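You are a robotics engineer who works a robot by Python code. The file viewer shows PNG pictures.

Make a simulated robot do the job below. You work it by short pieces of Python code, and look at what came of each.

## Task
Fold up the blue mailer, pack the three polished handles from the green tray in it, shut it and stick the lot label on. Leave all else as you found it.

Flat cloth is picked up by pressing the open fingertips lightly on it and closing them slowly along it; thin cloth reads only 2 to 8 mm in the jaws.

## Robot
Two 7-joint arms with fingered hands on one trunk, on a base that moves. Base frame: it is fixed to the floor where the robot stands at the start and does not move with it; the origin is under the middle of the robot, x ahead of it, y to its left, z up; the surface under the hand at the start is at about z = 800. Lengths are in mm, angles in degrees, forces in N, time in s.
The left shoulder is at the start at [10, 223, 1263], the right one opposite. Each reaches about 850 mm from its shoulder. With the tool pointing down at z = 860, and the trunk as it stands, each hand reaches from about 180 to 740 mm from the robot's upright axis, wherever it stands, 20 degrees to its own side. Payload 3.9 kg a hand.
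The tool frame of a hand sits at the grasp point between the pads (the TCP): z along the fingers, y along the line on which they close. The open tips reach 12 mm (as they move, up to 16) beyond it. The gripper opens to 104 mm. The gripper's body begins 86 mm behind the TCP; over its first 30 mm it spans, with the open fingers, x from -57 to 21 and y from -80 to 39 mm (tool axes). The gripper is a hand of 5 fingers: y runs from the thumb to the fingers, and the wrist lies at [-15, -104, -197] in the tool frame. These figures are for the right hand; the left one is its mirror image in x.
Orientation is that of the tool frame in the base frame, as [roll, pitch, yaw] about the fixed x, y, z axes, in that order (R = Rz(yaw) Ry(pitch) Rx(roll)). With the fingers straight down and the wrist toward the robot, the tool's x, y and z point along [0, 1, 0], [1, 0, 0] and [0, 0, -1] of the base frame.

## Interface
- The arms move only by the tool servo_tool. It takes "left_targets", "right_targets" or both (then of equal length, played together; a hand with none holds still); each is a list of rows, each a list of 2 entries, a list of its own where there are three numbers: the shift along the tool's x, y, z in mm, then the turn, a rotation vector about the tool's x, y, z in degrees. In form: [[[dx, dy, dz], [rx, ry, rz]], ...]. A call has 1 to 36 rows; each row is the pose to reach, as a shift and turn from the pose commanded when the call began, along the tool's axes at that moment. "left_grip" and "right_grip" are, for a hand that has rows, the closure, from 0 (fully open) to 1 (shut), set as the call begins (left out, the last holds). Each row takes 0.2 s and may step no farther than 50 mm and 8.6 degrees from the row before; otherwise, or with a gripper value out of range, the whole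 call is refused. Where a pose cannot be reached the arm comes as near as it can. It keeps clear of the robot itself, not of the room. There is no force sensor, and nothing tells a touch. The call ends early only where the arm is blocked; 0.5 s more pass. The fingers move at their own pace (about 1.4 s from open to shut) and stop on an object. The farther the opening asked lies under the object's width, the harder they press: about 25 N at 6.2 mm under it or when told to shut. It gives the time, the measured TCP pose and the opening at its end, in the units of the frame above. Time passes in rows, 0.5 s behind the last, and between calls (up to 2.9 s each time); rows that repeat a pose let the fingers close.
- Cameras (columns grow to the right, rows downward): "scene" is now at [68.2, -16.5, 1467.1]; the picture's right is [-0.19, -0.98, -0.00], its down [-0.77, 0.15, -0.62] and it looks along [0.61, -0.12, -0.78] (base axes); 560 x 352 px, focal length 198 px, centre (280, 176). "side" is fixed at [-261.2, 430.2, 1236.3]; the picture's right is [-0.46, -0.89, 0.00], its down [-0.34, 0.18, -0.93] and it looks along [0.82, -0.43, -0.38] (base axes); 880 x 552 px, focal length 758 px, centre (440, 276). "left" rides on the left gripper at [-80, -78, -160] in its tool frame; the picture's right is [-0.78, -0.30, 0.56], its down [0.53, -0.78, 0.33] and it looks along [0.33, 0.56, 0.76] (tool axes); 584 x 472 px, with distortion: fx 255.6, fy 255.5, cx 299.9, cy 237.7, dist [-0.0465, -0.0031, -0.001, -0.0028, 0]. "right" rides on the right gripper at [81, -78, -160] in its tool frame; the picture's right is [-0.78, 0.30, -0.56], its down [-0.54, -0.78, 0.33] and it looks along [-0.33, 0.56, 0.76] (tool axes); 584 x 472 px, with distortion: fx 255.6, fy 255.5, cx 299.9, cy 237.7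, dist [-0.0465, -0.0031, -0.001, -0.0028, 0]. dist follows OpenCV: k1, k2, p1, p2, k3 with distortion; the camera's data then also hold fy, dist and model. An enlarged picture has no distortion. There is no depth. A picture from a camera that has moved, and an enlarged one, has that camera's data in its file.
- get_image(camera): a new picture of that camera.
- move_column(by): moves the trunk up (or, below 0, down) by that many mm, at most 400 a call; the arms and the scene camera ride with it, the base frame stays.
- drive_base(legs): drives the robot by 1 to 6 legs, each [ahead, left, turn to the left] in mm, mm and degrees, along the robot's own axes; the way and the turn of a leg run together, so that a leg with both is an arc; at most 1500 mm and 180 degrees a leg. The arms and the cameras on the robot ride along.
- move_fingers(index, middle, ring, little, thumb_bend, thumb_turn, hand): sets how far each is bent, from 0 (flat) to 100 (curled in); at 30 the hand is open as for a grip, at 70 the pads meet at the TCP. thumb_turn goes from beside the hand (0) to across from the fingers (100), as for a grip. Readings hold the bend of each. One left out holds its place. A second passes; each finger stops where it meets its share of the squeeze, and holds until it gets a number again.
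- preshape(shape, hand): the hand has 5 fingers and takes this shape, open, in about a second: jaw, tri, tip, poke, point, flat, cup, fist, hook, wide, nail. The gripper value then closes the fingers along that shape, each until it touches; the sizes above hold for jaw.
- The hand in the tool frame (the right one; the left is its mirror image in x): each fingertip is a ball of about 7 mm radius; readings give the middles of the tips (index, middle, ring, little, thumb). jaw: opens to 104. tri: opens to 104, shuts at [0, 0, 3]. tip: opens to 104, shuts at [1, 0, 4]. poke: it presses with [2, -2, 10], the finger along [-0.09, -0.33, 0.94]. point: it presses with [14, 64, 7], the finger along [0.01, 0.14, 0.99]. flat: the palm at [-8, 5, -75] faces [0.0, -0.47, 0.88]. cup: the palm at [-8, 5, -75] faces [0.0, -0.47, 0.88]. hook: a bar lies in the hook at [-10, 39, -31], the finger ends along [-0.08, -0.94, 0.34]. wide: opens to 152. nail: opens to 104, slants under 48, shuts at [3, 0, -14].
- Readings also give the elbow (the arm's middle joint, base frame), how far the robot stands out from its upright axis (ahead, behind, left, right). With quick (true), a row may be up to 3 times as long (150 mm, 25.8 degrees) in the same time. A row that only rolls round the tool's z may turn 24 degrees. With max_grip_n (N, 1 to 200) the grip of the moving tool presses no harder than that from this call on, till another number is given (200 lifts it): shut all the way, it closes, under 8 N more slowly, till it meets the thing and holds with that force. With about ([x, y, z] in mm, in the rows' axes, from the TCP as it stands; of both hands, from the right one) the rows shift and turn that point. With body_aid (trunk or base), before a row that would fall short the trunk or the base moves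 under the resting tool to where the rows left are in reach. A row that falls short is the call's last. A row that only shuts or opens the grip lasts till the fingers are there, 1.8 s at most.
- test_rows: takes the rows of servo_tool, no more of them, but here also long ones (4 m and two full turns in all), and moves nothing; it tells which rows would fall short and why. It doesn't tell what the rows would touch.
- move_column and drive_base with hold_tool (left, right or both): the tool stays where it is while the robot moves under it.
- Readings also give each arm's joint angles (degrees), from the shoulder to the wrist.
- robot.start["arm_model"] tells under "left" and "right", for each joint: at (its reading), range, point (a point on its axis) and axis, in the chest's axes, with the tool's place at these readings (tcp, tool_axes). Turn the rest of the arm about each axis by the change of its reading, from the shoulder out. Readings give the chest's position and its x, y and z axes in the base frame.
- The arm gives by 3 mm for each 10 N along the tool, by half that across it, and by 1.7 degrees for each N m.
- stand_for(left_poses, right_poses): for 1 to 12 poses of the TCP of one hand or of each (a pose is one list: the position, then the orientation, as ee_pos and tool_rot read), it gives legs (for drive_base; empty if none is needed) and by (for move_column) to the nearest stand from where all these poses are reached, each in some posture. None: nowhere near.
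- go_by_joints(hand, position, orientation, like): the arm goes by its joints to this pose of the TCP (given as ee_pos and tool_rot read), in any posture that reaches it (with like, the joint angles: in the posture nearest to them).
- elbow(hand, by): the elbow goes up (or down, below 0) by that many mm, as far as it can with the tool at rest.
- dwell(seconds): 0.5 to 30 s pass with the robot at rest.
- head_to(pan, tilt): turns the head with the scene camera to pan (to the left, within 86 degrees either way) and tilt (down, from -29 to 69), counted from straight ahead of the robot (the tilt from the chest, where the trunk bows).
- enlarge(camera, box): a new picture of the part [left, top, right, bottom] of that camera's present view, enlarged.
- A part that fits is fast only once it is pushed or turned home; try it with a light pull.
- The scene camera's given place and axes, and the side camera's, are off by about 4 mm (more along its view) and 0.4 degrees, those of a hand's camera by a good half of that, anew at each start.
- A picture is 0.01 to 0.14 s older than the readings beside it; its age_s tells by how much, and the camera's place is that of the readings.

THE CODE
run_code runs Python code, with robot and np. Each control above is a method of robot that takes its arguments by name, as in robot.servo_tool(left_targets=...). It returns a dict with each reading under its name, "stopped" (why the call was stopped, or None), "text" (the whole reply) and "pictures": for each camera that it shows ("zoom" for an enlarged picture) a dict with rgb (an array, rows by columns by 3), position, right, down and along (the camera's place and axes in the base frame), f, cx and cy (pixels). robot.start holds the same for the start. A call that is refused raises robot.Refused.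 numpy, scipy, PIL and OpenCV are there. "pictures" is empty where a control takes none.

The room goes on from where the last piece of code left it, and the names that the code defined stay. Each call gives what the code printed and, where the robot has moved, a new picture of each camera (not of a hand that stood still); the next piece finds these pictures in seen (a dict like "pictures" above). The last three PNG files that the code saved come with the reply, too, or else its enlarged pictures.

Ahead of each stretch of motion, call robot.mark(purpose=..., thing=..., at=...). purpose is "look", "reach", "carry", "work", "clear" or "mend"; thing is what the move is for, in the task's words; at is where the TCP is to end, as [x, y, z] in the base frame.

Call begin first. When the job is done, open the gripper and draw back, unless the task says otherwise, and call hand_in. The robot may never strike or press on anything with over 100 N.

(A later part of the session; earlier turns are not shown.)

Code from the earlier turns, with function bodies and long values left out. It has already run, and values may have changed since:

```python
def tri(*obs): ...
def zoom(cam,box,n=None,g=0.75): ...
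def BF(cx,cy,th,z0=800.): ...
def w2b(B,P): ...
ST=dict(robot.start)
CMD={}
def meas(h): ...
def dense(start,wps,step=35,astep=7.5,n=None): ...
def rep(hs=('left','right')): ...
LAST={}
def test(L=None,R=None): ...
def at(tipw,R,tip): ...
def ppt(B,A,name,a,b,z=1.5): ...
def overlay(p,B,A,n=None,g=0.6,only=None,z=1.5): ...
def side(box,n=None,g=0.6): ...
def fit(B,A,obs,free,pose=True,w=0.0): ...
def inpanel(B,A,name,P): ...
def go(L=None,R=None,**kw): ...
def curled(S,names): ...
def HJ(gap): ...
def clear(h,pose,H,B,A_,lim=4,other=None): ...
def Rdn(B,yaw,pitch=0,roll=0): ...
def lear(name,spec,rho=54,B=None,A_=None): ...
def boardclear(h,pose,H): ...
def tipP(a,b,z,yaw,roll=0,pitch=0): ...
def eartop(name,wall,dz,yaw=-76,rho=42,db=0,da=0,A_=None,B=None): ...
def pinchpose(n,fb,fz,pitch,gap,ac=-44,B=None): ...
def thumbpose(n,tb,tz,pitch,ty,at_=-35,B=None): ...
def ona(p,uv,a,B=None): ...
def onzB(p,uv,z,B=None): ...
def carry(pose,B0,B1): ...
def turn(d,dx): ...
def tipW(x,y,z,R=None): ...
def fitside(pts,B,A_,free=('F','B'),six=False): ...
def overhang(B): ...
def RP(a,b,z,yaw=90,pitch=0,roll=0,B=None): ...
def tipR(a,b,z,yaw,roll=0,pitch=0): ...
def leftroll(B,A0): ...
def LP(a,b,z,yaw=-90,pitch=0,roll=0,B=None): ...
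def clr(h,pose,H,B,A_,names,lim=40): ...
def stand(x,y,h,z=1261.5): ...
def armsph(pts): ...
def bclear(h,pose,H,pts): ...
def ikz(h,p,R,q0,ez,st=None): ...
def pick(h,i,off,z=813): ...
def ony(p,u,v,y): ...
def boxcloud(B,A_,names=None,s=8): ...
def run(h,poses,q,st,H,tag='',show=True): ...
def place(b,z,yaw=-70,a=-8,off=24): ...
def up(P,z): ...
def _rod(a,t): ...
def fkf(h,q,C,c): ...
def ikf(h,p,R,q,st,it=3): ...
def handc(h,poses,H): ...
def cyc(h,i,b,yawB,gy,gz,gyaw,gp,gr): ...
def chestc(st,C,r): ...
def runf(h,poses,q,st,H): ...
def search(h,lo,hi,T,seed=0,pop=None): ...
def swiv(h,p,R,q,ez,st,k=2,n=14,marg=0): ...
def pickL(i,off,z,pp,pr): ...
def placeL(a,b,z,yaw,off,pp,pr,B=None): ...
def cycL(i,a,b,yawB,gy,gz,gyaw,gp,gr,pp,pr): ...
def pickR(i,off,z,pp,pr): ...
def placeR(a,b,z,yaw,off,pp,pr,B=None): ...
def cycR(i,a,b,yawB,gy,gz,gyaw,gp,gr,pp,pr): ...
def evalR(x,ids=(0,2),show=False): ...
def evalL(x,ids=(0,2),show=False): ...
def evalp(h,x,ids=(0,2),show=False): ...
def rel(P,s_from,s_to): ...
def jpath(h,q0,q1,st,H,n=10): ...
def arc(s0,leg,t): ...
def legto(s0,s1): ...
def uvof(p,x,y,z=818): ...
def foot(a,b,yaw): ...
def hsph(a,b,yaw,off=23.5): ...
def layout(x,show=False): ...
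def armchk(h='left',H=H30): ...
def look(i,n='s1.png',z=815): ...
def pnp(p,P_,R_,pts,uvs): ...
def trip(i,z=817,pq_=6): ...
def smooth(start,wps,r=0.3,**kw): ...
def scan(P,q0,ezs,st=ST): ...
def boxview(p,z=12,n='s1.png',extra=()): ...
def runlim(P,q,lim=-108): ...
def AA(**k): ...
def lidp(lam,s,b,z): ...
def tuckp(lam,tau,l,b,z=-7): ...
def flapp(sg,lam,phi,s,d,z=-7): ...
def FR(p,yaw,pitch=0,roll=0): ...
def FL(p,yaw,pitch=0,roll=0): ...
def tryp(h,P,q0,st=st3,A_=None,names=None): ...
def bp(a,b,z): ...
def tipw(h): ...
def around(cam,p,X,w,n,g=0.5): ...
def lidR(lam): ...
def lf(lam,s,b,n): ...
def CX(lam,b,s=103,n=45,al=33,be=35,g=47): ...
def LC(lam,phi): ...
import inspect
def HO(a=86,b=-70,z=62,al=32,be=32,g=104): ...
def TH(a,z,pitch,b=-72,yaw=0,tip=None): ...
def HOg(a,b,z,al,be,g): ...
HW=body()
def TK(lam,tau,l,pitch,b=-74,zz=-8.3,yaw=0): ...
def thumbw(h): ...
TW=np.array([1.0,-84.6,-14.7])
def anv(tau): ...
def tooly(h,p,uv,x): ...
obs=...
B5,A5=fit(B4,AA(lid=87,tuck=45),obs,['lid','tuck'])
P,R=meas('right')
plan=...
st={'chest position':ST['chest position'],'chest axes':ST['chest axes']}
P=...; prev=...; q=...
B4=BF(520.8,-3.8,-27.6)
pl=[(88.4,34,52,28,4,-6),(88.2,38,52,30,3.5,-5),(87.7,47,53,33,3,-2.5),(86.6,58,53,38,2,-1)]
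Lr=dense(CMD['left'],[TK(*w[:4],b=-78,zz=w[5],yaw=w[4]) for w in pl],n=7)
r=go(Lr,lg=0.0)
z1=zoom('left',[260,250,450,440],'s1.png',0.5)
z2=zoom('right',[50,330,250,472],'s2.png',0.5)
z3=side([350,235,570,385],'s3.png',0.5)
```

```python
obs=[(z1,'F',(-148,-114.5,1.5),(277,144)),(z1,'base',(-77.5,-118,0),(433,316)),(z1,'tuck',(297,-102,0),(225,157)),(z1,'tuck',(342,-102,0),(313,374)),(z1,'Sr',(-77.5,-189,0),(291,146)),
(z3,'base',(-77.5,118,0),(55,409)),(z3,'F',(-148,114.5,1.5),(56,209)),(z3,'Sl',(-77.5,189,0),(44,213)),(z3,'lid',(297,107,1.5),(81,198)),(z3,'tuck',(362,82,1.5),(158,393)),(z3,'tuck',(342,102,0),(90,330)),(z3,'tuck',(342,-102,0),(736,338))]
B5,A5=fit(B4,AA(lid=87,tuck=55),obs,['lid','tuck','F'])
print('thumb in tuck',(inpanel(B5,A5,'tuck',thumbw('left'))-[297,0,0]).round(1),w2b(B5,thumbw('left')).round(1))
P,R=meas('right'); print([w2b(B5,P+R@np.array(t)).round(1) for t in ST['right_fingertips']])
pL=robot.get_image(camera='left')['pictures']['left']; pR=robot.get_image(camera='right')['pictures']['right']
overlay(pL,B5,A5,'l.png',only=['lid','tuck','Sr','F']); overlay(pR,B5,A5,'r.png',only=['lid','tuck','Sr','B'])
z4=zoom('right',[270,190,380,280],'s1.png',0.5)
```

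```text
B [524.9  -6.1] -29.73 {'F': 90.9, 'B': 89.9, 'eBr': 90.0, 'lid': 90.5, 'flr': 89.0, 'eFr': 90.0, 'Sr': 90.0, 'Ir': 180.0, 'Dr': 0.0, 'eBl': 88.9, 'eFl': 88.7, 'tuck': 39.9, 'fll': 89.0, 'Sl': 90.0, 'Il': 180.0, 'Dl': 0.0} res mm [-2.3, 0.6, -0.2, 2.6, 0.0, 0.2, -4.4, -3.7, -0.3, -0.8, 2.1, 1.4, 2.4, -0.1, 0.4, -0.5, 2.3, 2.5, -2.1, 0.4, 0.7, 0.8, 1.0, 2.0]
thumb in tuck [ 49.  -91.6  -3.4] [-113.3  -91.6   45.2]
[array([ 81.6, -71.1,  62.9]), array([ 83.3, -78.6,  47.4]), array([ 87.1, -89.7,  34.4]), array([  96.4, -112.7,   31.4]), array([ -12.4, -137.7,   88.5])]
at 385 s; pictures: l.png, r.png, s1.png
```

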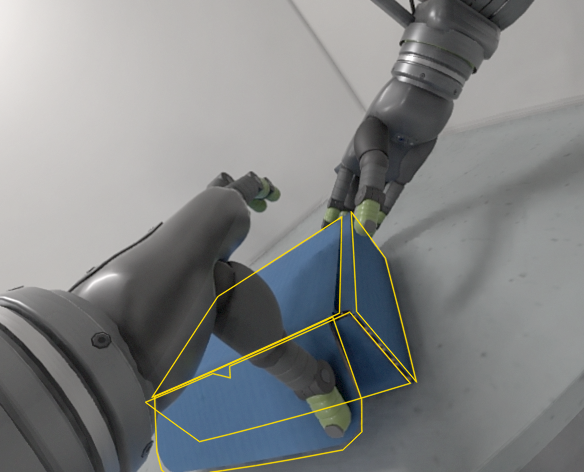

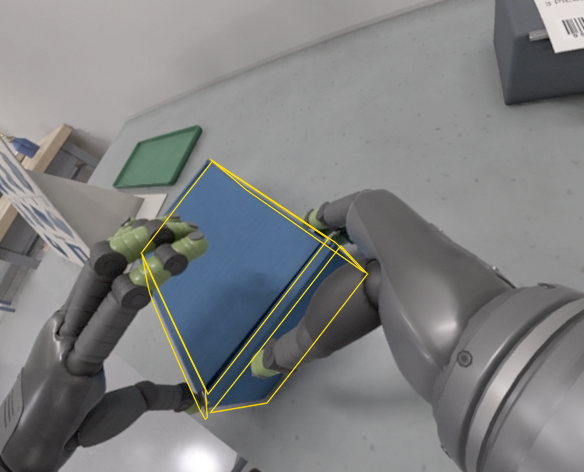

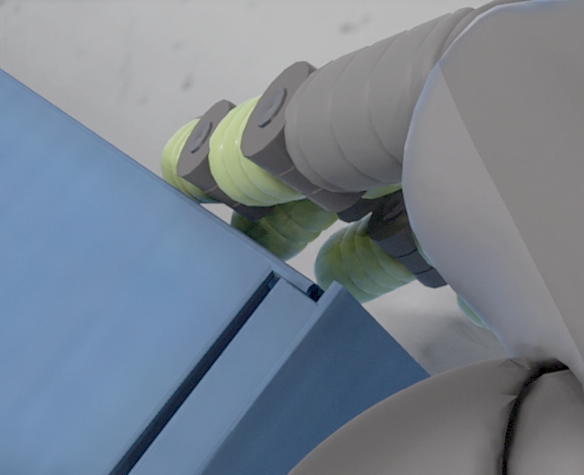

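```python
B4=BF(524.3,-6.0,-29.6); A=AA(lid=88,tuck=52)
pl=[(86.5,59,54,39,3.5,-1),(83.5,69,54,42,2,-1),(79,80,53.5,46,0,-1),(74,89,53,48,-1,-1)]
for w in pl: print(w2b(B4,tuckp(*w[:3],-88.5,w[5])).round(1))
Lr=smooth(CMD['left'],[TK(*w[:4],b=-88.5,zz=w[5],yaw=w[4]) for w in pl],n=8)
print(runf('left',Lr,ST['left_joint angles'],st,HW))
robot.mark(purpose='work',thing='blue mailer lid tuck',at=Lr[-1][0].round().tolist())
r=go(Lr); rep(['right']); print(ST['left_shape'],w2b(B4,thumbw('left')).round(1),w2b(B4,Lr[-1][0]+Lr[-1][1]@TW).round(1))
z1=zoom('left',[260,250,450,440],'s1.png',0.5)
z2=zoom('right',[100,300,300,460],'s2.png',0.5)
z3=side([345,225,565,375],'s3.png',0.5)
```

```text
[-105.4  -88.5   40.4]
[-99.3 -88.5  44.4]
[-91.8 -88.5  53.6]
[-85.2 -88.5  65.3]
(array([  62.12511901,    4.48980683, -117.2403685 ,   97.33792251,
        -33.63930493,  -77.53391538,  111.44667334]), {'err': np.float64(6.254263018516229e-05), 'ab': np.float64(163.12233118424308), 'al': np.float64(164.5196919773935), 'ch': np.float64(93.94457438235202), 'jm': np.float64(26.809263795594696), 'dq': np.float64(1.8963946783311911), 'w': np.float64(77.53391537539545), 'elb': array([ 361.,  313., 1096.])})
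left pos [459.  -75.5 916.4] rpy [132.9  -0.2  59.3] err [-5.1  0.6 -1.9] aerr 0.9 gap 151.0 
   q [59.3, 5.9, -114.1, 98.5, -34.8, -76.3, 107.7] elbow [351.8, 324.5, 1083.7] 
   bend [14.0, 16.0, 13.0, 0.0, 0.0, 100.0] tips [[-6.6, 82.8, -14.5], [11.5, 83.9, -12.6], [28.1, 84.2, -16.7], [46.2, 77.9, -37.8], [-0.8, -85.5, -15.8]]
right pos [ 504.  -118.7  873.1] rpy [-150.8  -58.2   67.4] err [ 2.  -1.4 -0.9] aerr 0.7 gap 98.1 
   q [12.3, 21.6, 2.9, 82.7, 74.9, -73.6, 13.6] elbow [133.5, -250.7, 965.2] 
   bend [28.0, 29.0, 30.0, 30.0, 35.0, 97.0] tips [[5.9, 60.9, 1.8], [-10.8, 59.5, 4.4], [-27.9, 60.1, 0.2], [-43.1, 56.5, -19.3], [-0.7, -59.8, 0.9]]
wide [-92.2 -92.   64.5] [-85.2 -88.5  65.3]
at 387 s; pictures: scene, left, side, s1.png, s2.png, s3.png
```

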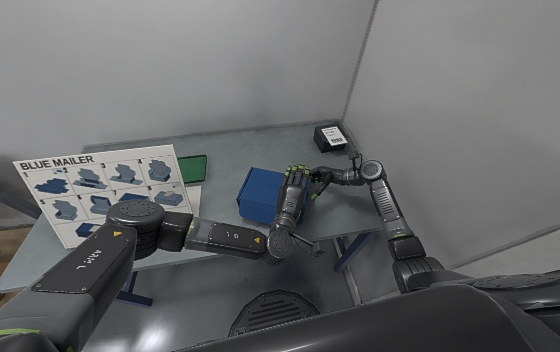

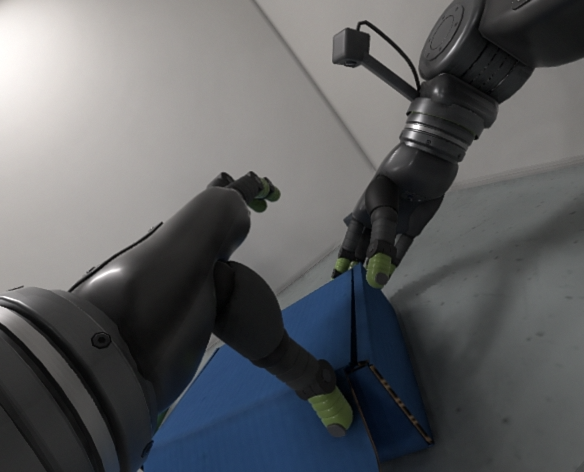

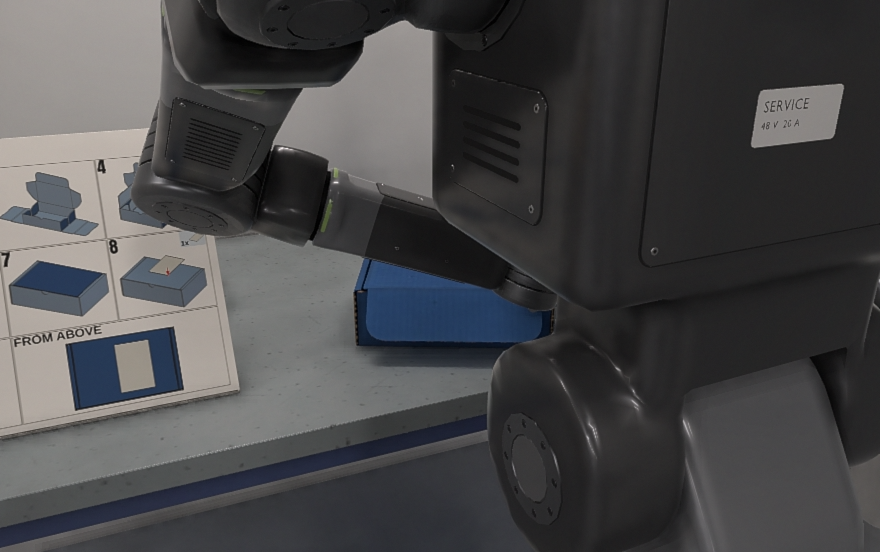

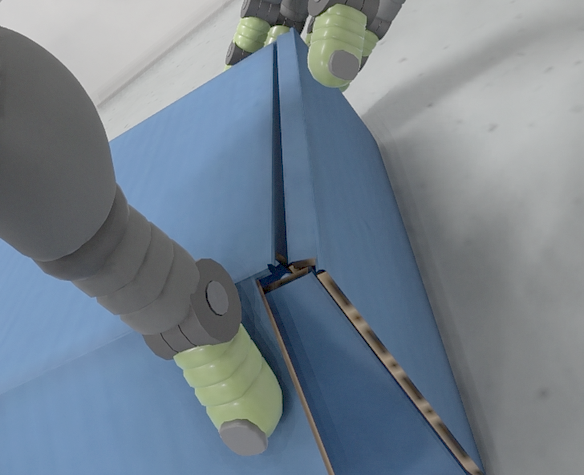

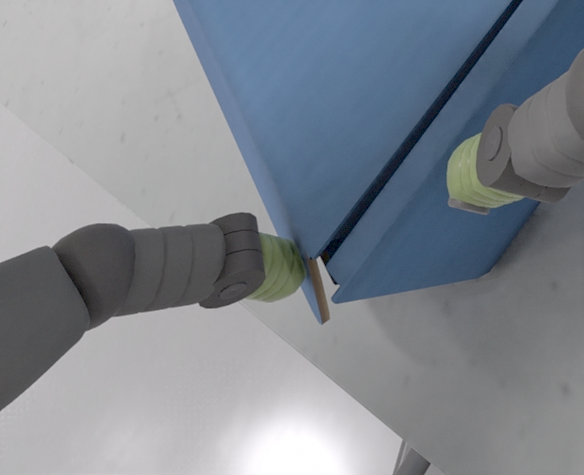

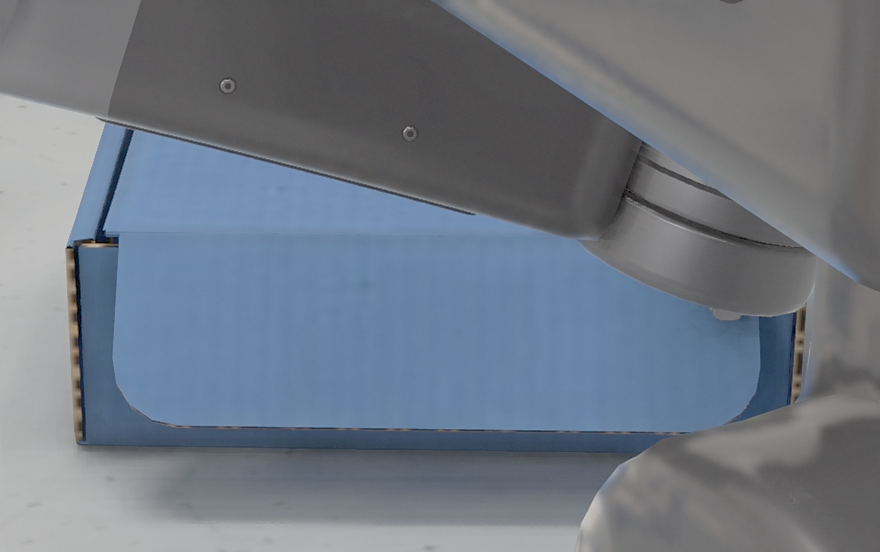

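```python
Lr=smooth(CMD['left'],[TH(-112,84,50,b=-86,yaw=-2),TH(-135,95,54,b=-81,yaw=-3),TH(-152,92,57,b=-77,yaw=-4)],n=7)
print(runf('left',Lr,ST['left_joint angles'],st,HW))
robot.mark(purpose='mend',thing='blue mailer lid tuck',at=Lr[-1][0].round().tolist())
r=go(Lr); rep(['right']); print(ST['left_shape'],w2b(B4,thumbw('left')).round(1))
z2=zoom('right',[30,230,330,470],'s2.png',0.5)
z3=side([345,195,575,375],'s3.png',0.5)
```

```text
(array([  58.39489181,   12.72488671, -120.66777099,  112.12580824,
        -50.57799262,  -86.04901958,  107.96103506]), {'err': np.float64(0.00031560642369076857), 'ab': np.float64(164.20345329643325), 'al': np.float64(174.56915353675043), 'ch': np.float64(48.67900203997161), 'jm': np.float64(26.33222901299581), 'dq': np.float64(3.6374614670064247), 'w': np.float64(77.19047106715955), 'elb': array([ 347.,  361., 1080.])})
left pos [400.4 -31.2 954.9] rpy [ 1.231e+02 -1.000e-01  5.630e+01] err [-1.8 -0.2 -0. ] aerr 0.2 gap 151.0 
   q [55.4, 14.1, -118.0, 112.2, -52.7, -83.9, 105.7] elbow [338.7, 370.5, 1069.5] 
   bend [14.0, 16.0, 13.0, 0.0, 0.0, 100.0] tips [[-6.6, 82.8, -14.5], [11.5, 83.9, -12.6], [28.1, 84.2, -16.7], [46.2, 77.9, -37.8], [-0.3, -82.8, -14.6]]
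right pos [ 500.6 -116.2  873.8] rpy [-150.1  -58.3   67.3] err [-1.4  1.1 -0.2] aerr 0.3 gap 95.0 
   q [12.3, 21.5, 2.8, 82.4, 75.1, -74.0, 13.4] elbow [134.5, -250.2, 966.8] 
   bend [31.0, 30.0, 30.0, 30.0, 35.0, 97.0] tips [[5.8, 58.4, 2.1], [-11.2, 59.1, 4.5], [-27.9, 60.1, 0.2], [-43.1, 56.5, -19.3], [-0.7, -59.8, 0.9]]
wide [-152.6  -79.2   93.5]
at 390 s; pictures: scene, left, side, s2.png, s3.png
```

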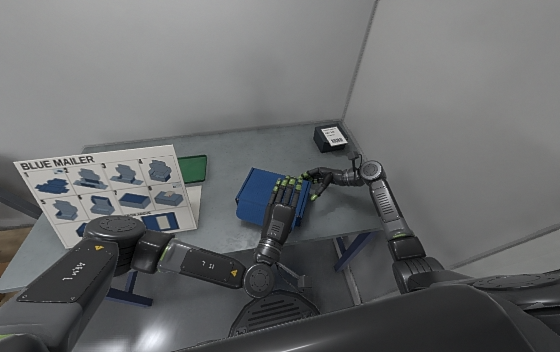

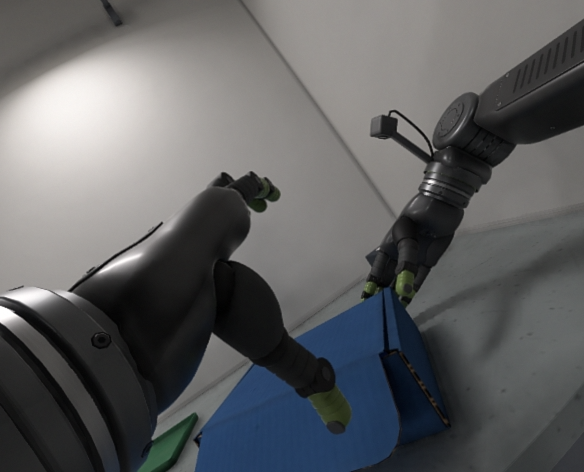

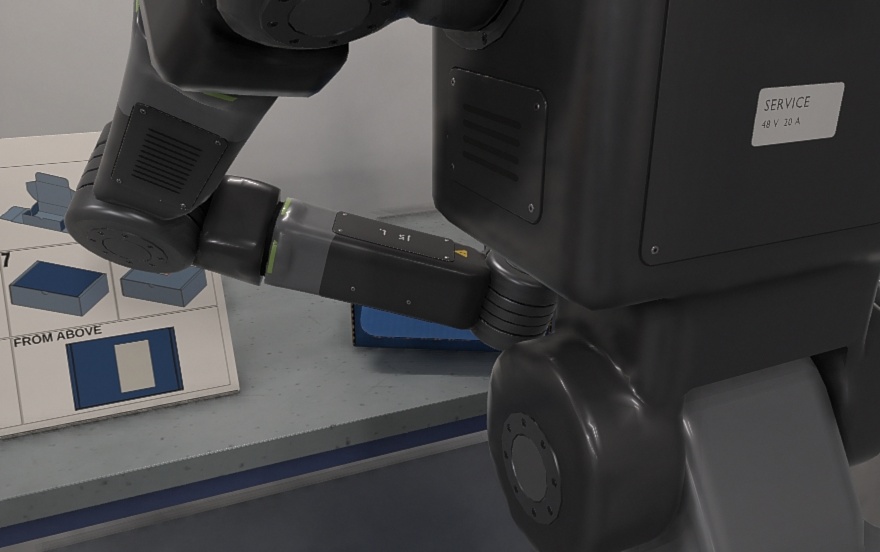

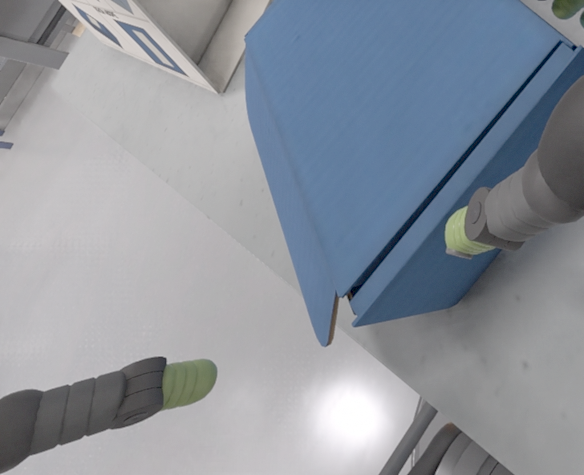

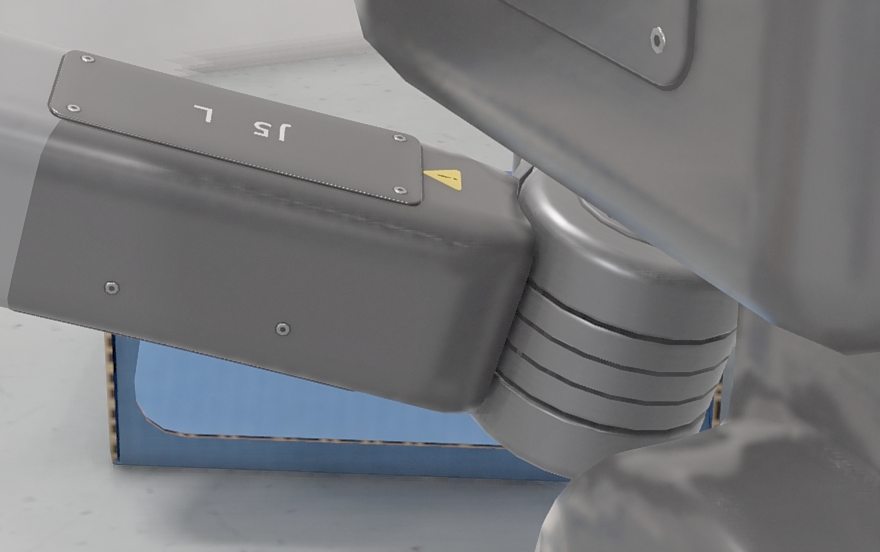

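```python
z1=zoom('left',[330,320,480,472],'s1.png',0.5)
z2=zoom('right',[160,340,280,440],'s2.png',0.5)
z4=zoom('scene',[225,155,335,235],'s3.png',0.5)
```

```text
at 392 s; pictures: s1.png, s2.png, s3.png
```

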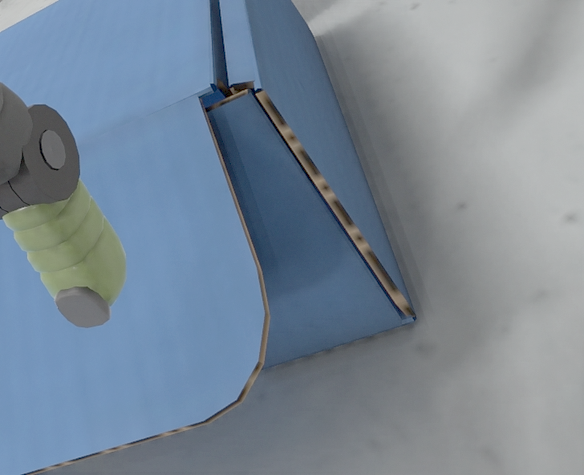

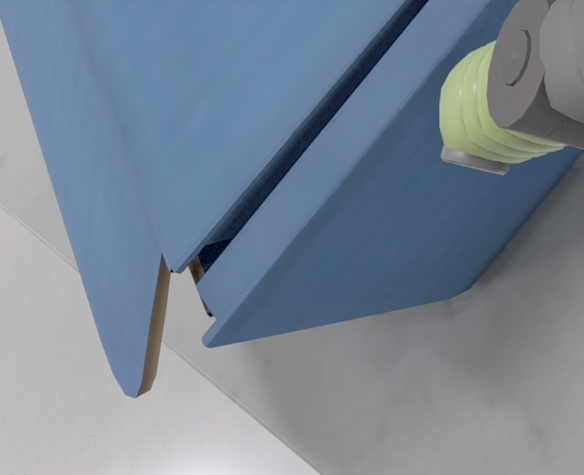

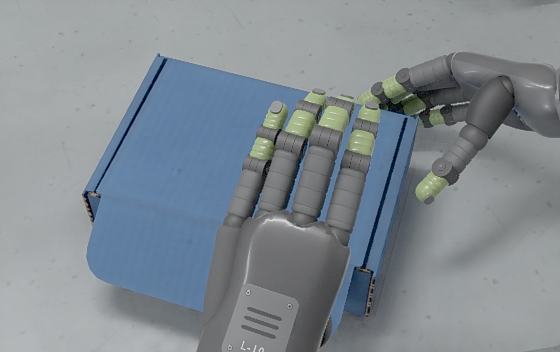

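```python
obs=[(z1,'F',(-148,-114.5,1.5),(247,91)),(z1,'base',(-77.5,-118,0),(415,319)),(z1,'tuck',(297,-102,0),(200,97)),(z1,'tuck',(362,-82,0),(205,421)),(z1,'tuck',(356,-96,0),(259,364)),(z1,'Sr',(-77.5,-189,0),(261,92)),
(z2,'tuck',(297,-102,0),(162,256)),(z2,'tuck',(356,-96,0),(135,396)),(z2,'Sr',(-77.5,-189,0),(208,346)),(z2,'base',(-77.5,-118,0),(452,298)),
(z3,'base',(-77.5,118,0),(114,464)),(z3,'tuck',(362,82,1.5),(200,436)),
(z4,'Sl',(77.5,189,0),(158,54)),(z4,'Sl',(-77.5,189,0),(83,193)),(z4,'Sr',(-77.5,-189,0),(375,280)),(z4,'Sr',(77.5,-189,0),(418,116)),(z4,'tuck',(362,82,0),(107,284))]
B5,A5=fit(B4,AA(lid=89,tuck=35),obs,['lid','tuck','F'])
print(tri([z1,z2],[(200,97),(162,256)]) if 'tri' in globals() and False else '')
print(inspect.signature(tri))
pL=robot.get_image(camera='left')['pictures']['left']
overlay(z1,B5,A5,'s1.png',only=['lid','tuck','Sr','F']); overlay(z2,B5,A5,'s2.png',only=['lid','tuck','Sr','F'])
```

```text
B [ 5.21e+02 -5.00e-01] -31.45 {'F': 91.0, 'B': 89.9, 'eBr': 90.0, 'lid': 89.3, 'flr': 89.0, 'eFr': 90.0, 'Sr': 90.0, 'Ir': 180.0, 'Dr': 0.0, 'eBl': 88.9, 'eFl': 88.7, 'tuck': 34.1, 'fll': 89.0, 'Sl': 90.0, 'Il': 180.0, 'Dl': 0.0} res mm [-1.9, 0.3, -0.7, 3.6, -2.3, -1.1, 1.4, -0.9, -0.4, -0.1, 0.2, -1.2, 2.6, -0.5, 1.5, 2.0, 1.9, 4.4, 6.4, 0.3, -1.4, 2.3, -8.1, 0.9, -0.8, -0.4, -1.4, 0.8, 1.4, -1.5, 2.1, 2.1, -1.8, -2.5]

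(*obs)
at 394 s; pictures: s1.png, s2.png
```

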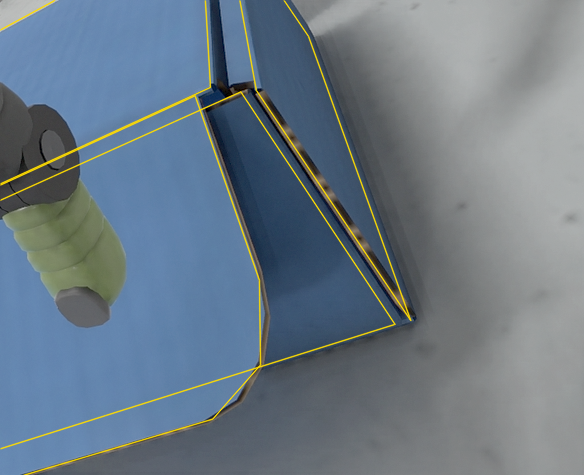

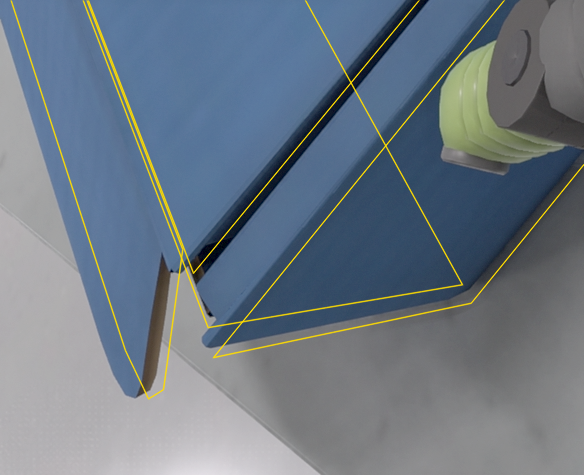

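```python
B4=BF(521.7,-2.3,-31.1); A=AA(lid=89.3,tuck=34,F=90.5)
P,R=meas('right'); print([w2b(B4,P+R@np.array(t)).round(1) for t in ST['right_fingertips']])
uu=np.array([0,0.81,-0.585]); nn=np.array([0,0.585,0.81])
TW=np.array([0,-84.6,-15.])
def TE(lam,tau,pitch,b=-72,yaw=-2,s=14,da=0,dz=0): return at(tuckp(lam,tau,65,b,0.5)+B4['R']@np.array([da,0,dz]),Rdn(B4,yaw,pitch),TW+s*uu+7.5*nn)
plan=[(89,34,60,-14),(89,34,60,0),(85,45,60,4),(78,58,60,5),(70,72,60,6),(62,85,60,6),(55,98,60,6)]
q=ST['left_joint angles']; st={'chest position':ST['chest position'],'chest axes':ST['chest axes']}; prev=CMD['left']
for w in plan:
    P=TE(*w[:3],da=w[3]); q,d=runf('left',dense(prev,[P],step=15),q,st,HW); prev=P
    print(w,w2b(B4,P[0]+P[1]@TW).round(),q.round(),'ch',round(d['ch']),'jm',round(d['jm']),'err',round(d['err'],1),d['elb'],clear('left',TE(*w[:3],da=min(0,w[3])),HW,B4,AA(lid=w[0],tuck=w[1]),8,other=('right',CMD['right'],HJ(104))))
test(dense(CMD['left'],[TE(*w[:3],da=w[3]) for w in plan],step=15))
```

```text
[array([ 85.5, -72.1,  62.5]), array([ 85.9, -79. ,  46.7]), array([ 90.6, -90. ,  34.2]), array([ 100.6, -112.6,   31.1]), array([  -7.3, -140.9,   88.5])]
(89, 34, 60, -14) [-148.  -72.   28.] [  50.   14. -122.  100.  -62.  -84.  116.] ch 48 jm 25 err 0.0 [ 318.  368. 1044.] []
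(89, 34, 60, 0) [-134.  -72.   28.] [  51.   13. -121.   98.  -61.  -82.  117.] ch 60 jm 26 err 0.0 [ 321.  363. 1046.] [(3, 'tI', 'tuck'), (8, 'tT', 'tuck')]
(85, 45, 60, 4) [-125.  -72.   32.] [  51.   12. -121.   97.  -60.  -81.  117.] ch 68 jm 26 err 0.0 [ 324.  360. 1049.] [(3, 'tI', 'tuck'), (8, 'tT', 'tuck')]
(78, 58, 60, 5) [-117.  -72.   45.] [  53.   12. -120.   99.  -58.  -81.  116.] ch 72 jm 27 err 0.0 [ 330.  360. 1056.] [(3, 'tI', 'tuck')]
(70, 72, 60, 6) [-105.  -72.   60.] [  55.   12. -118.  100.  -56.  -80.  115.] ch 81 jm 28 err 0.0 [ 336.  358. 1064.] [(3, 'tI', 'tuck')]
(62, 85, 60, 6) [-92. -72.  76.] [  57.   12. -117.  100.  -54.  -78.  114.] ch 91 jm 30 err 0.0 [ 343.  356. 1073.] [(2, 'tI', 'tuck')]
(55, 98, 60, 6) [-76. -72.  88.] [  58.   11. -115.  100.  -52.  -77.  113.] ch 103 jm 31 err 0.0 [ 349.  351. 1081.] [(2, 'tI', 'tuck'), (7, 'tT', 'F')]
every row is in reach
left fingertips at the last pose, as now bent (base frame): [[485.0, -75.0, 1032.0], [496.0, -62.0, 1033.0], [502.0, -46.0, 1035.0], [494.0, -19.0, 1040.0], [418.0, -24.0, 889.0]]
at 396 s; pictures: scene, side
```

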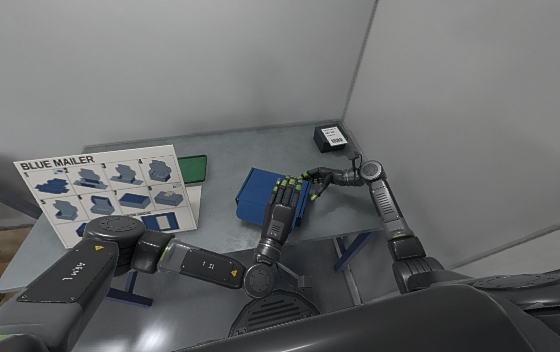

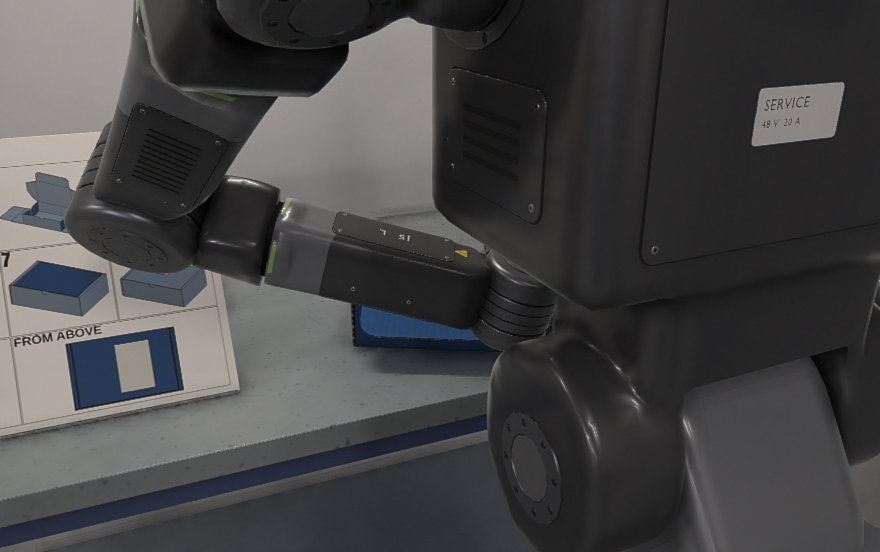

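```python
L1=smooth(CMD['left'],[TE(89,34,60,da=-14,dz=8),TE(89,34,60,da=-8),TE(89,34,60,da=0)],n=5)
L2=smooth(L1[-1],[TE(88.5,36,60,da=7),TE(85,45,60,da=9),TE(78,58,60,da=10)],n=7)
Lr=L1+L2
robot.mark(purpose='work',thing='blue mailer lid tuck',at=Lr[-1][0].round().tolist())
r=go(Lr); rep(['right']); print(w2b(B4,thumbw('left')).round(1),w2b(B4,Lr[-1][0]+Lr[-1][1]@TW).round(1))
z1=zoom('left',[270,270,470,470],'s1.png',0.5)
z2=zoom('right',[100,280,330,470],'s2.png',0.5)
z4=zoom('scene',[225,155,335,235],'s3.png',0.5)
```

```text
left pos [431.5 -36.  910.1] rpy [120.5   0.2  56.7] err [-3.9  0.3 -0.4] aerr 0.6 gap 151.0 
   q [50.2, 13.5, -115.8, 98.8, -60.1, -77.6, 114.1] elbow [320.5, 367.0, 1041.7] 
   bend [14.0, 16.0, 13.0, 0.0, 0.0, 100.0] tips [[-6.6, 82.8, -14.5], [11.5, 83.9, -12.6], [28.1, 84.2, -16.7], [46.2, 77.9, -37.8], [0.4, -84.8, -15.9]]
right pos [ 503.5 -117.8  874.4] rpy [-150.2  -58.2   67.1] err [ 1.5 -0.5  0.4] aerr 0.4 gap 94.3 
   q [12.3, 21.6, 2.9, 82.4, 75.0, -73.7, 13.5] elbow [134.2, -249.7, 966.7] 
   bend [31.0, 30.0, 30.0, 30.0, 35.0, 97.0] tips [[5.8, 58.4, 2.1], [-11.1, 59.6, 4.0], [-27.9, 60.1, 0.2], [-43.1, 56.5, -19.3], [-0.7, -59.8, 0.9]]
[-116.5  -73.1   45.1] [-111.6  -71.8   44.7]
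at 400 s; pictures: scene, left, side, s1.png, s2.png, s3.png
```

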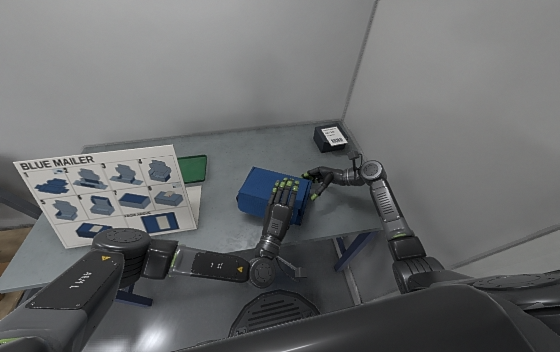

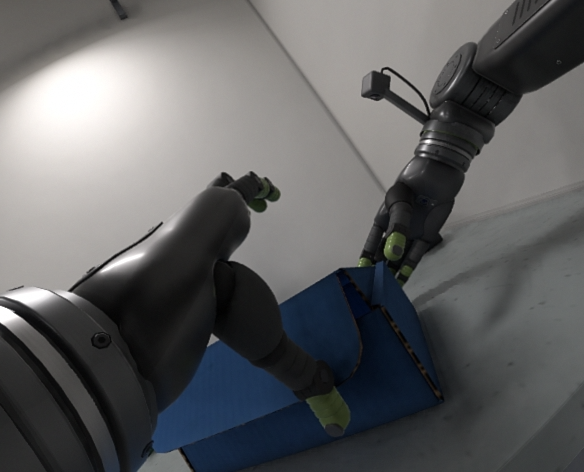

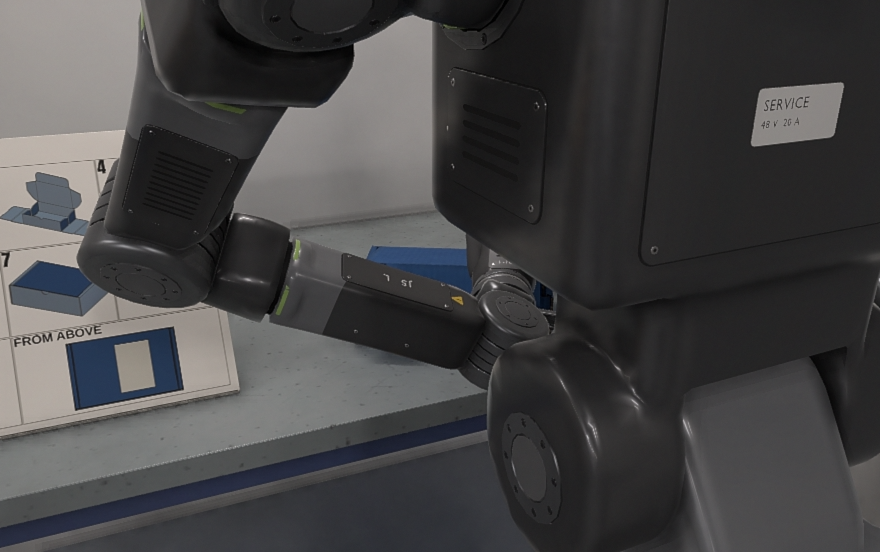

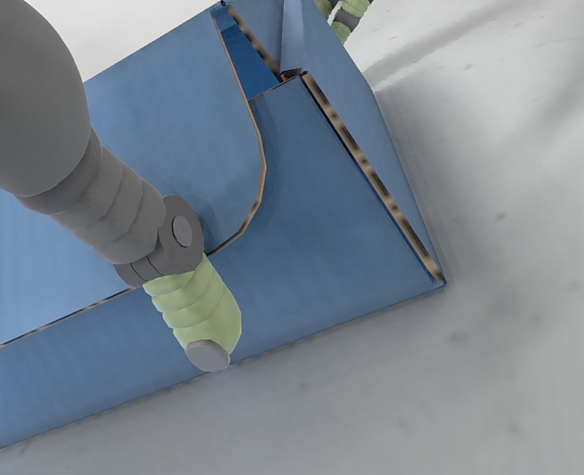

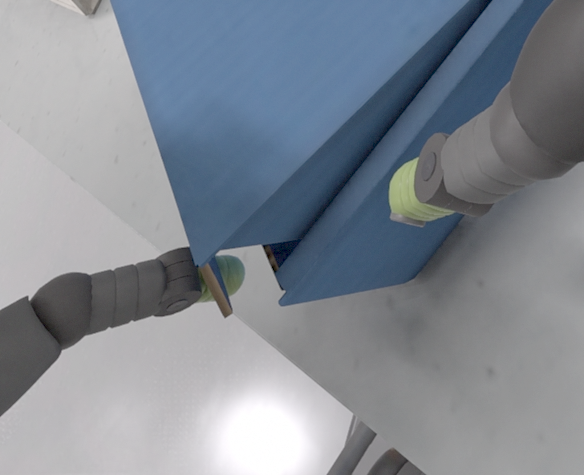

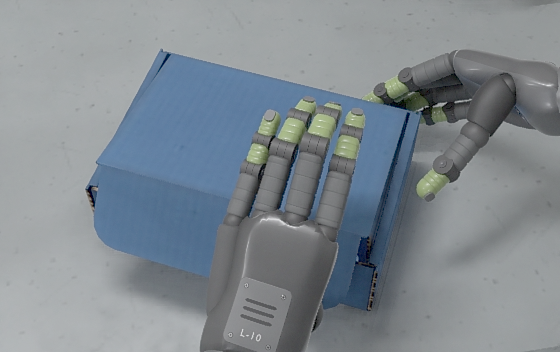

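```python
obs=[(z1,'F',(-148,-114.5,1.5),(299,76)),(z1,'base',(-77.5,-118,0),(445,285)),(z1,'tuck',(297,-102,0),(209,10)),(z1,'tuck',(362,-82,0),(213,253)),(z1,'tuck',(356,-96,0),(259,204)),(z1,'Sr',(-77.5,-189,0),(308,75)),
(z2,'tuck',(297,-102,0),(200,266)),(z2,'tuck',(356,-96,0),(226,316)),(z2,'Sr',(-77.5,-189,0),(282,305)),
(z4,'Sl',(77.5,189,0),(162,49)),(z4,'Sl',(-77.5,189,0),(86,187)),(z4,'Sr',(-77.5,-189,0),(377,276)),(z4,'Sr',(77.5,-189,0),(421,111)),(z4,'lid',(297,107,0),(96,161))]
B5,A5=fit(B4,AA(lid=78,tuck=55),obs,['lid','tuck'])
P,R=meas('left'); T=ppt(B5,A5,'tuck',362,-73,0.5); d=R.T@(T-P)-np.array(ST['left_fingertips'][4]); print('edge on thumb: along',round(d@uu,1),'normal',round(d@nn,1),w2b(B5,T).round(1))
```

```text
B [527.1  -5. ] -31.08 {'F': 90.5, 'B': 89.9, 'eBr': 90.0, 'lid': 78.9, 'flr': 89.0, 'eFr': 90.0, 'Sr': 90.0, 'Ir': 180.0, 'Dr': 0.0, 'eBl': 88.9, 'eFl': 88.7, 'tuck': 58.8, 'fll': 89.0, 'Sl': 90.0, 'Il': 180.0, 'Dl': 0.0} res mm [-3.6, 1.1, -0.5, 4.9, -2.4, 0.1, -0.6, -0.1, -2.4, 0.6, -0.7, -0.6, -0.4, -2.5, 3.0, 2.9, 2.7, 4.8, -1.9, -0.8, 0.1, 0.3, 3.0, -5.6, 1.3, -0.1, 2.6, -0.1]
edge on thumb: along 9.7 normal 8.9 [-114.6  -73.    55.6]
at 400 s; pictures: none, as the robot has not moved
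```

```python
Lr=smooth(CMD['left'],[TE(70,72,60,da=10.5,dz=-1),TE(62,85,60,da=11,dz=-1.5),TE(55,99,60,da=12,dz=-2)],n=8)
robot.mark(purpose='work',thing='blue mailer lid tuck',at=Lr[-1][0].round().tolist())
r=go(Lr); rep(['right']); print(w2b(B4,thumbw('left')).round(1),w2b(B4,Lr[-1][0]+Lr[-1][1]@TW).round(1))
z1=zoom('left',[270,270,470,470],'s1.png',0.5)
z2=zoom('right',[100,280,330,470],'s2.png',0.5)
z4=zoom('scene',[225,155,335,235],'s3.png',0.5)
```

```text
left pos [468.5 -57.7 950.1] rpy [ 1.203e+02 -1.000e-01  5.680e+01] err [-3.   0.4 -0.7] aerr 0.3 gap 150.7 
   q [55.3, 12.0, -111.3, 99.3, -53.7, -73.6, 111.4] elbow [339.8, 355.5, 1071.7] 
   bend [14.0, 16.0, 13.0, 0.0, 0.0, 100.0] tips [[-6.6, 82.8, -14.5], [11.5, 83.9, -12.6], [28.1, 84.2, -16.7], [46.2, 77.9, -37.8], [-0.5, -83.9, -15.3]]
right pos [ 503.2 -117.5  873.3] rpy [-150.2  -58.    66.8] err [ 1.2 -0.2 -0.7] aerr 0.6 gap 94.8 
   q [12.3, 21.6, 2.9, 82.6, 74.9, -73.7, 13.8] elbow [134.1, -251.2, 964.4] 
   bend [36.0, 30.0, 30.0, 30.0, 35.0, 97.0] tips [[6.5, 50.9, 4.8], [-10.6, 58.8, 3.4], [-27.9, 60.1, 0.2], [-43.1, 56.5, -19.3], [1.4, -60.1, 0.9]]
[-72.5 -73.3  85.4] [-69.5 -71.8  85. ]
at 403 s; pictures: scene, left, side, s1.png, s2.png, s3.png
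```

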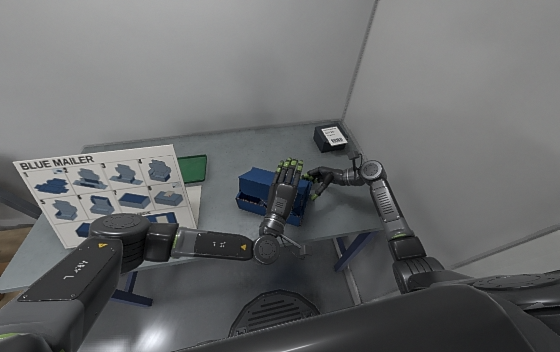

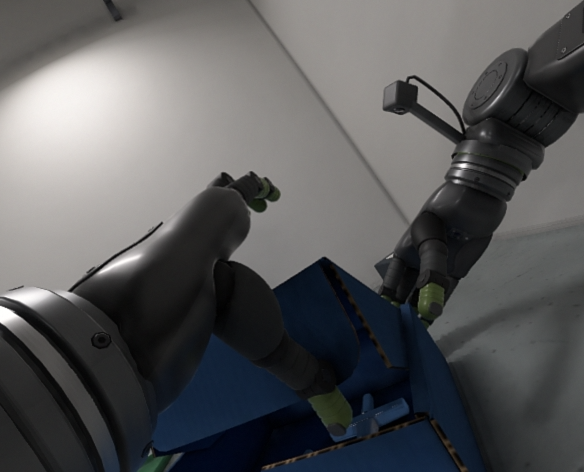

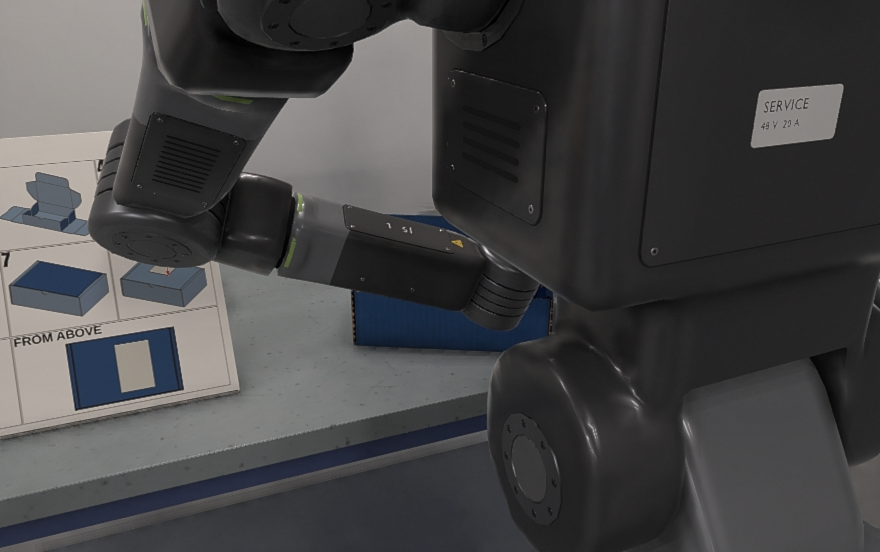

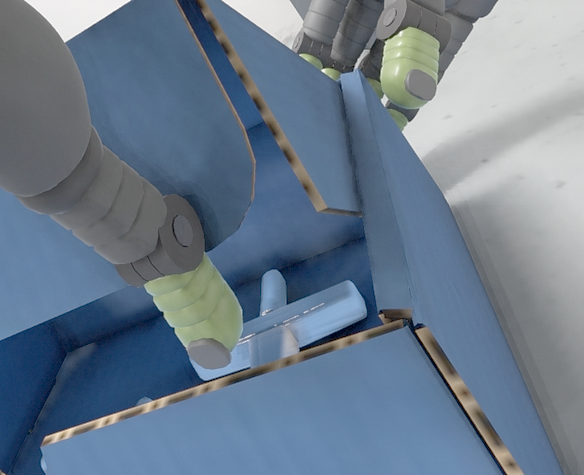

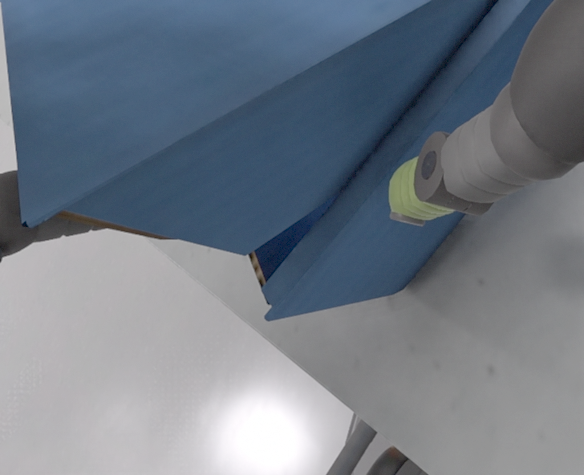

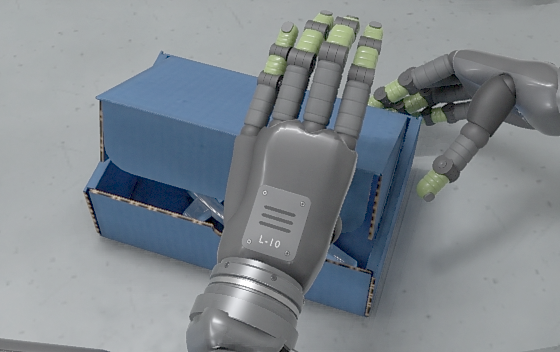

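```python
obs=[(z1,'F',(-148,-114.5,1.5),(404,323)),(z1,'tuck',(362,-82,0),(214,252)),(z1,'flr',(269,-168.5,1.5),(321,208)),(z1,'Sr',(-77.5,-189,0),(420,329)),(z1,'F',(-148,-10,1.5),(42,441)),
(z2,'lid',(297,-107,0),(22,226)),(z2,'flr',(269,-168.5,0),(248,255)),(z2,'Sr',(-77.5,-189,0),(268,320)),
(z4,'Sl',(77.5,189,0),(162,52)),(z4,'Sl',(-77.5,189,0),(85,188)),(z4,'Sr',(-77.5,-189,0),(374,284)),(z4,'Sr',(77.5,-189,0),(421,117)),(z4,'lid',(297,107,0),(96,97)),(z4,'tuck',(362,82,0),(124,175)),(z4,'base',(-77.5,118,0),(99,236))]
B5,A5=fit(B4,AA(lid=56,tuck=100),obs,['lid','tuck','flr'])
P,R=meas('left'); T=ppt(B5,A5,'tuck',362,-73,0.5); d=R.T@(T-P)-np.array(ST['left_fingertips'][4]); print('edge on thumb: along',round(d@uu,1),'normal',round(d@nn,1),w2b(B5,T).round(1),'thumb',w2b(B5,thumbw('left')).round(1))
P,R=meas('right'); print([w2b(B5,P+R@np.array(t)).round(1) for t in ST['right_fingertips']])
z5=zoom('right',[270,190,380,280],'s1.png',0.5)
```

```text
B [522.1  -2.8] -32.29 {'F': 90.5, 'B': 89.9, 'eBr': 90.0, 'lid': 55.5, 'flr': 89.0, 'eFr': 90.0, 'Sr': 90.0, 'Ir': 180.0, 'Dr': 0.0, 'eBl': 88.9, 'eFl': 88.7, 'tuck': 106.8, 'fll': 89.0, 'Sl': 90.0, 'Il': 180.0, 'Dl': 0.0} res mm [-3.1, 1.0, -1.5, 0.6, -1.0, 0.3, 0.3, -1.4, -4.9, 1.6, 1.2, -1.0, 0.7, 0.9, 0.1, 2.9, -0.8, -1.3, -1.4, 1.4, 2.5, -5.0, 2.1, 1.2, 2.0, -1.3, 3.3, 1.2, 1.5, 0.2]
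edge on thumb: along 11.0 normal 5.1 [-67.5 -73.   96.8] thumb [-71.5 -74.6  85.4]
[array([ 82. , -72.4,  63.2]), array([ 90.6, -77.9,  47.3]), array([ 95. , -88.3,  33.7]), array([ 105.3, -110.9,   30.7]), array([  -2.9, -139. ,   89.9])]
at 405 s; pictures: s1.png
```

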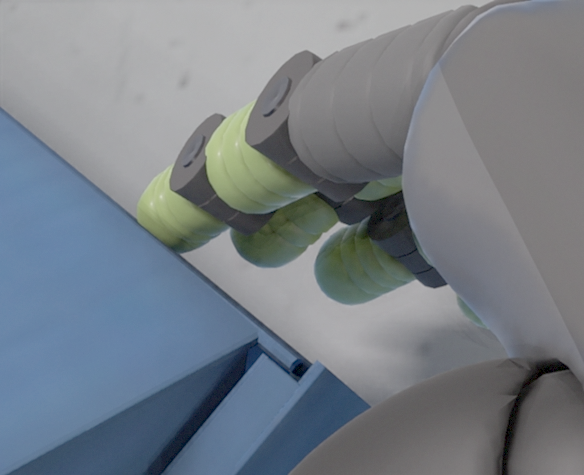

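```python
B4=BF(522.5,-3,-32.0); A=AA(lid=55.5,tuck=106)
W=[TE(55.5,90,59,yaw=-1,s=11,da=0),TE(55.5,72,56,yaw=-1,s=9,da=-3),TH(-120,132,51,b=-72,yaw=-1),TH(-106,152,47,b=-72,yaw=-1),TK(55.5,66,43,46,b=-72,zz=-10,yaw=-1)]
Lr=smooth(CMD['left'],W,step=15)
for l in Lr: print(w2b(B4,l[0]+l[1]@TW).round(),[clear('left',l,HW,B4,AA(lid=55.5,tuck=t),3)[:1] for t in(58,75)])
print(runf('left',Lr,ST['left_joint angles'],st,HW))
robot.mark(purpose='work',thing='blue mailer lid tuck',at=Lr[-1][0].round().tolist())
r=go(Lr); rep(['right']); print(w2b(B4,thumbw('left')).round(1))
z1=zoom('left',[270,270,470,470],'s1.png',0.5)
z2=zoom('right',[60,260,330,470],'s2.png',0.5)
z4=zoom('scene',[225,155,335,235],'s3.png',0.5)
```

```text
[-83. -72.  91.] [[(-7, 'tM', 'tuck')], [(-4, 'tI', 'tuck')]]
[-96. -72.  99.] [[(0, 'tI', 'tuck')], [(-4, 'tI', 'tuck')]]
[-108.  -72.  112.] [[(-7, 'tI', 'tuck')], []]
[-117.  -72.  129.] [[], []]
[-112.  -72.  143.] [[], []]
[-101.  -72.  150.] [[], []]
[-89. -72. 146.] [[(-3, 'tT', 'tuck')], []]
(array([  62.99445962,   13.93539609, -103.90267459,  112.19920266,
        -27.25918046,  -72.64038483,   95.6670144 ]), {'err': np.float64(0.007885484567323383), 'ab': np.float64(169.8705199147811), 'al': np.float64(180.7257736819359), 'ch': np.float64(51.26006643415958), 'jm': np.float64(27.920735993344493), 'dq': np.float64(7.013325947027042), 'w': np.float64(72.64038483326574), 'elb': array([ 363.,  366., 1108.])})
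left pos [465.8 -54.6 997.9] rpy [134.   -0.3  57. ] err [-1.3  0.1  1.2] aerr 0.3 gap 150.6 
   q [62.7, 13.9, -103.7, 112.7, -27.4, -73.1, 94.9] elbow [363.1, 362.6, 1107.1] 
   bend [14.0, 16.0, 13.0, 0.0, 0.0, 100.0] tips [[-6.6, 82.8, -14.5], [11.5, 83.9, -12.6], [28.1, 84.2, -16.7], [46.2, 77.9, -37.8], [-0.5, -83.9, -15.3]]
right pos [ 502.2 -116.6  873. ] rpy [-149.7  -58.2   66.9] err [ 0.2  0.7 -1. ] aerr 0.3 gap 97.6 
   q [12.3, 21.5, 2.7, 82.3, 75.1, -74.0, 13.4] elbow [133.6, -250.4, 965.6] 
   bend [30.0, 30.0, 30.0, 30.0, 35.0, 97.0] tips [[6.4, 58.8, 2.9], [-10.6, 58.8, 3.4], [-27.9, 60.1, 0.2], [-43.1, 56.5, -19.3], [-0.3, -59.9, 0.7]]
[-90.  -72.8 148.2]
at 407 s; pictures: scene, left, side, s1.png, s2.png, s3.png
```

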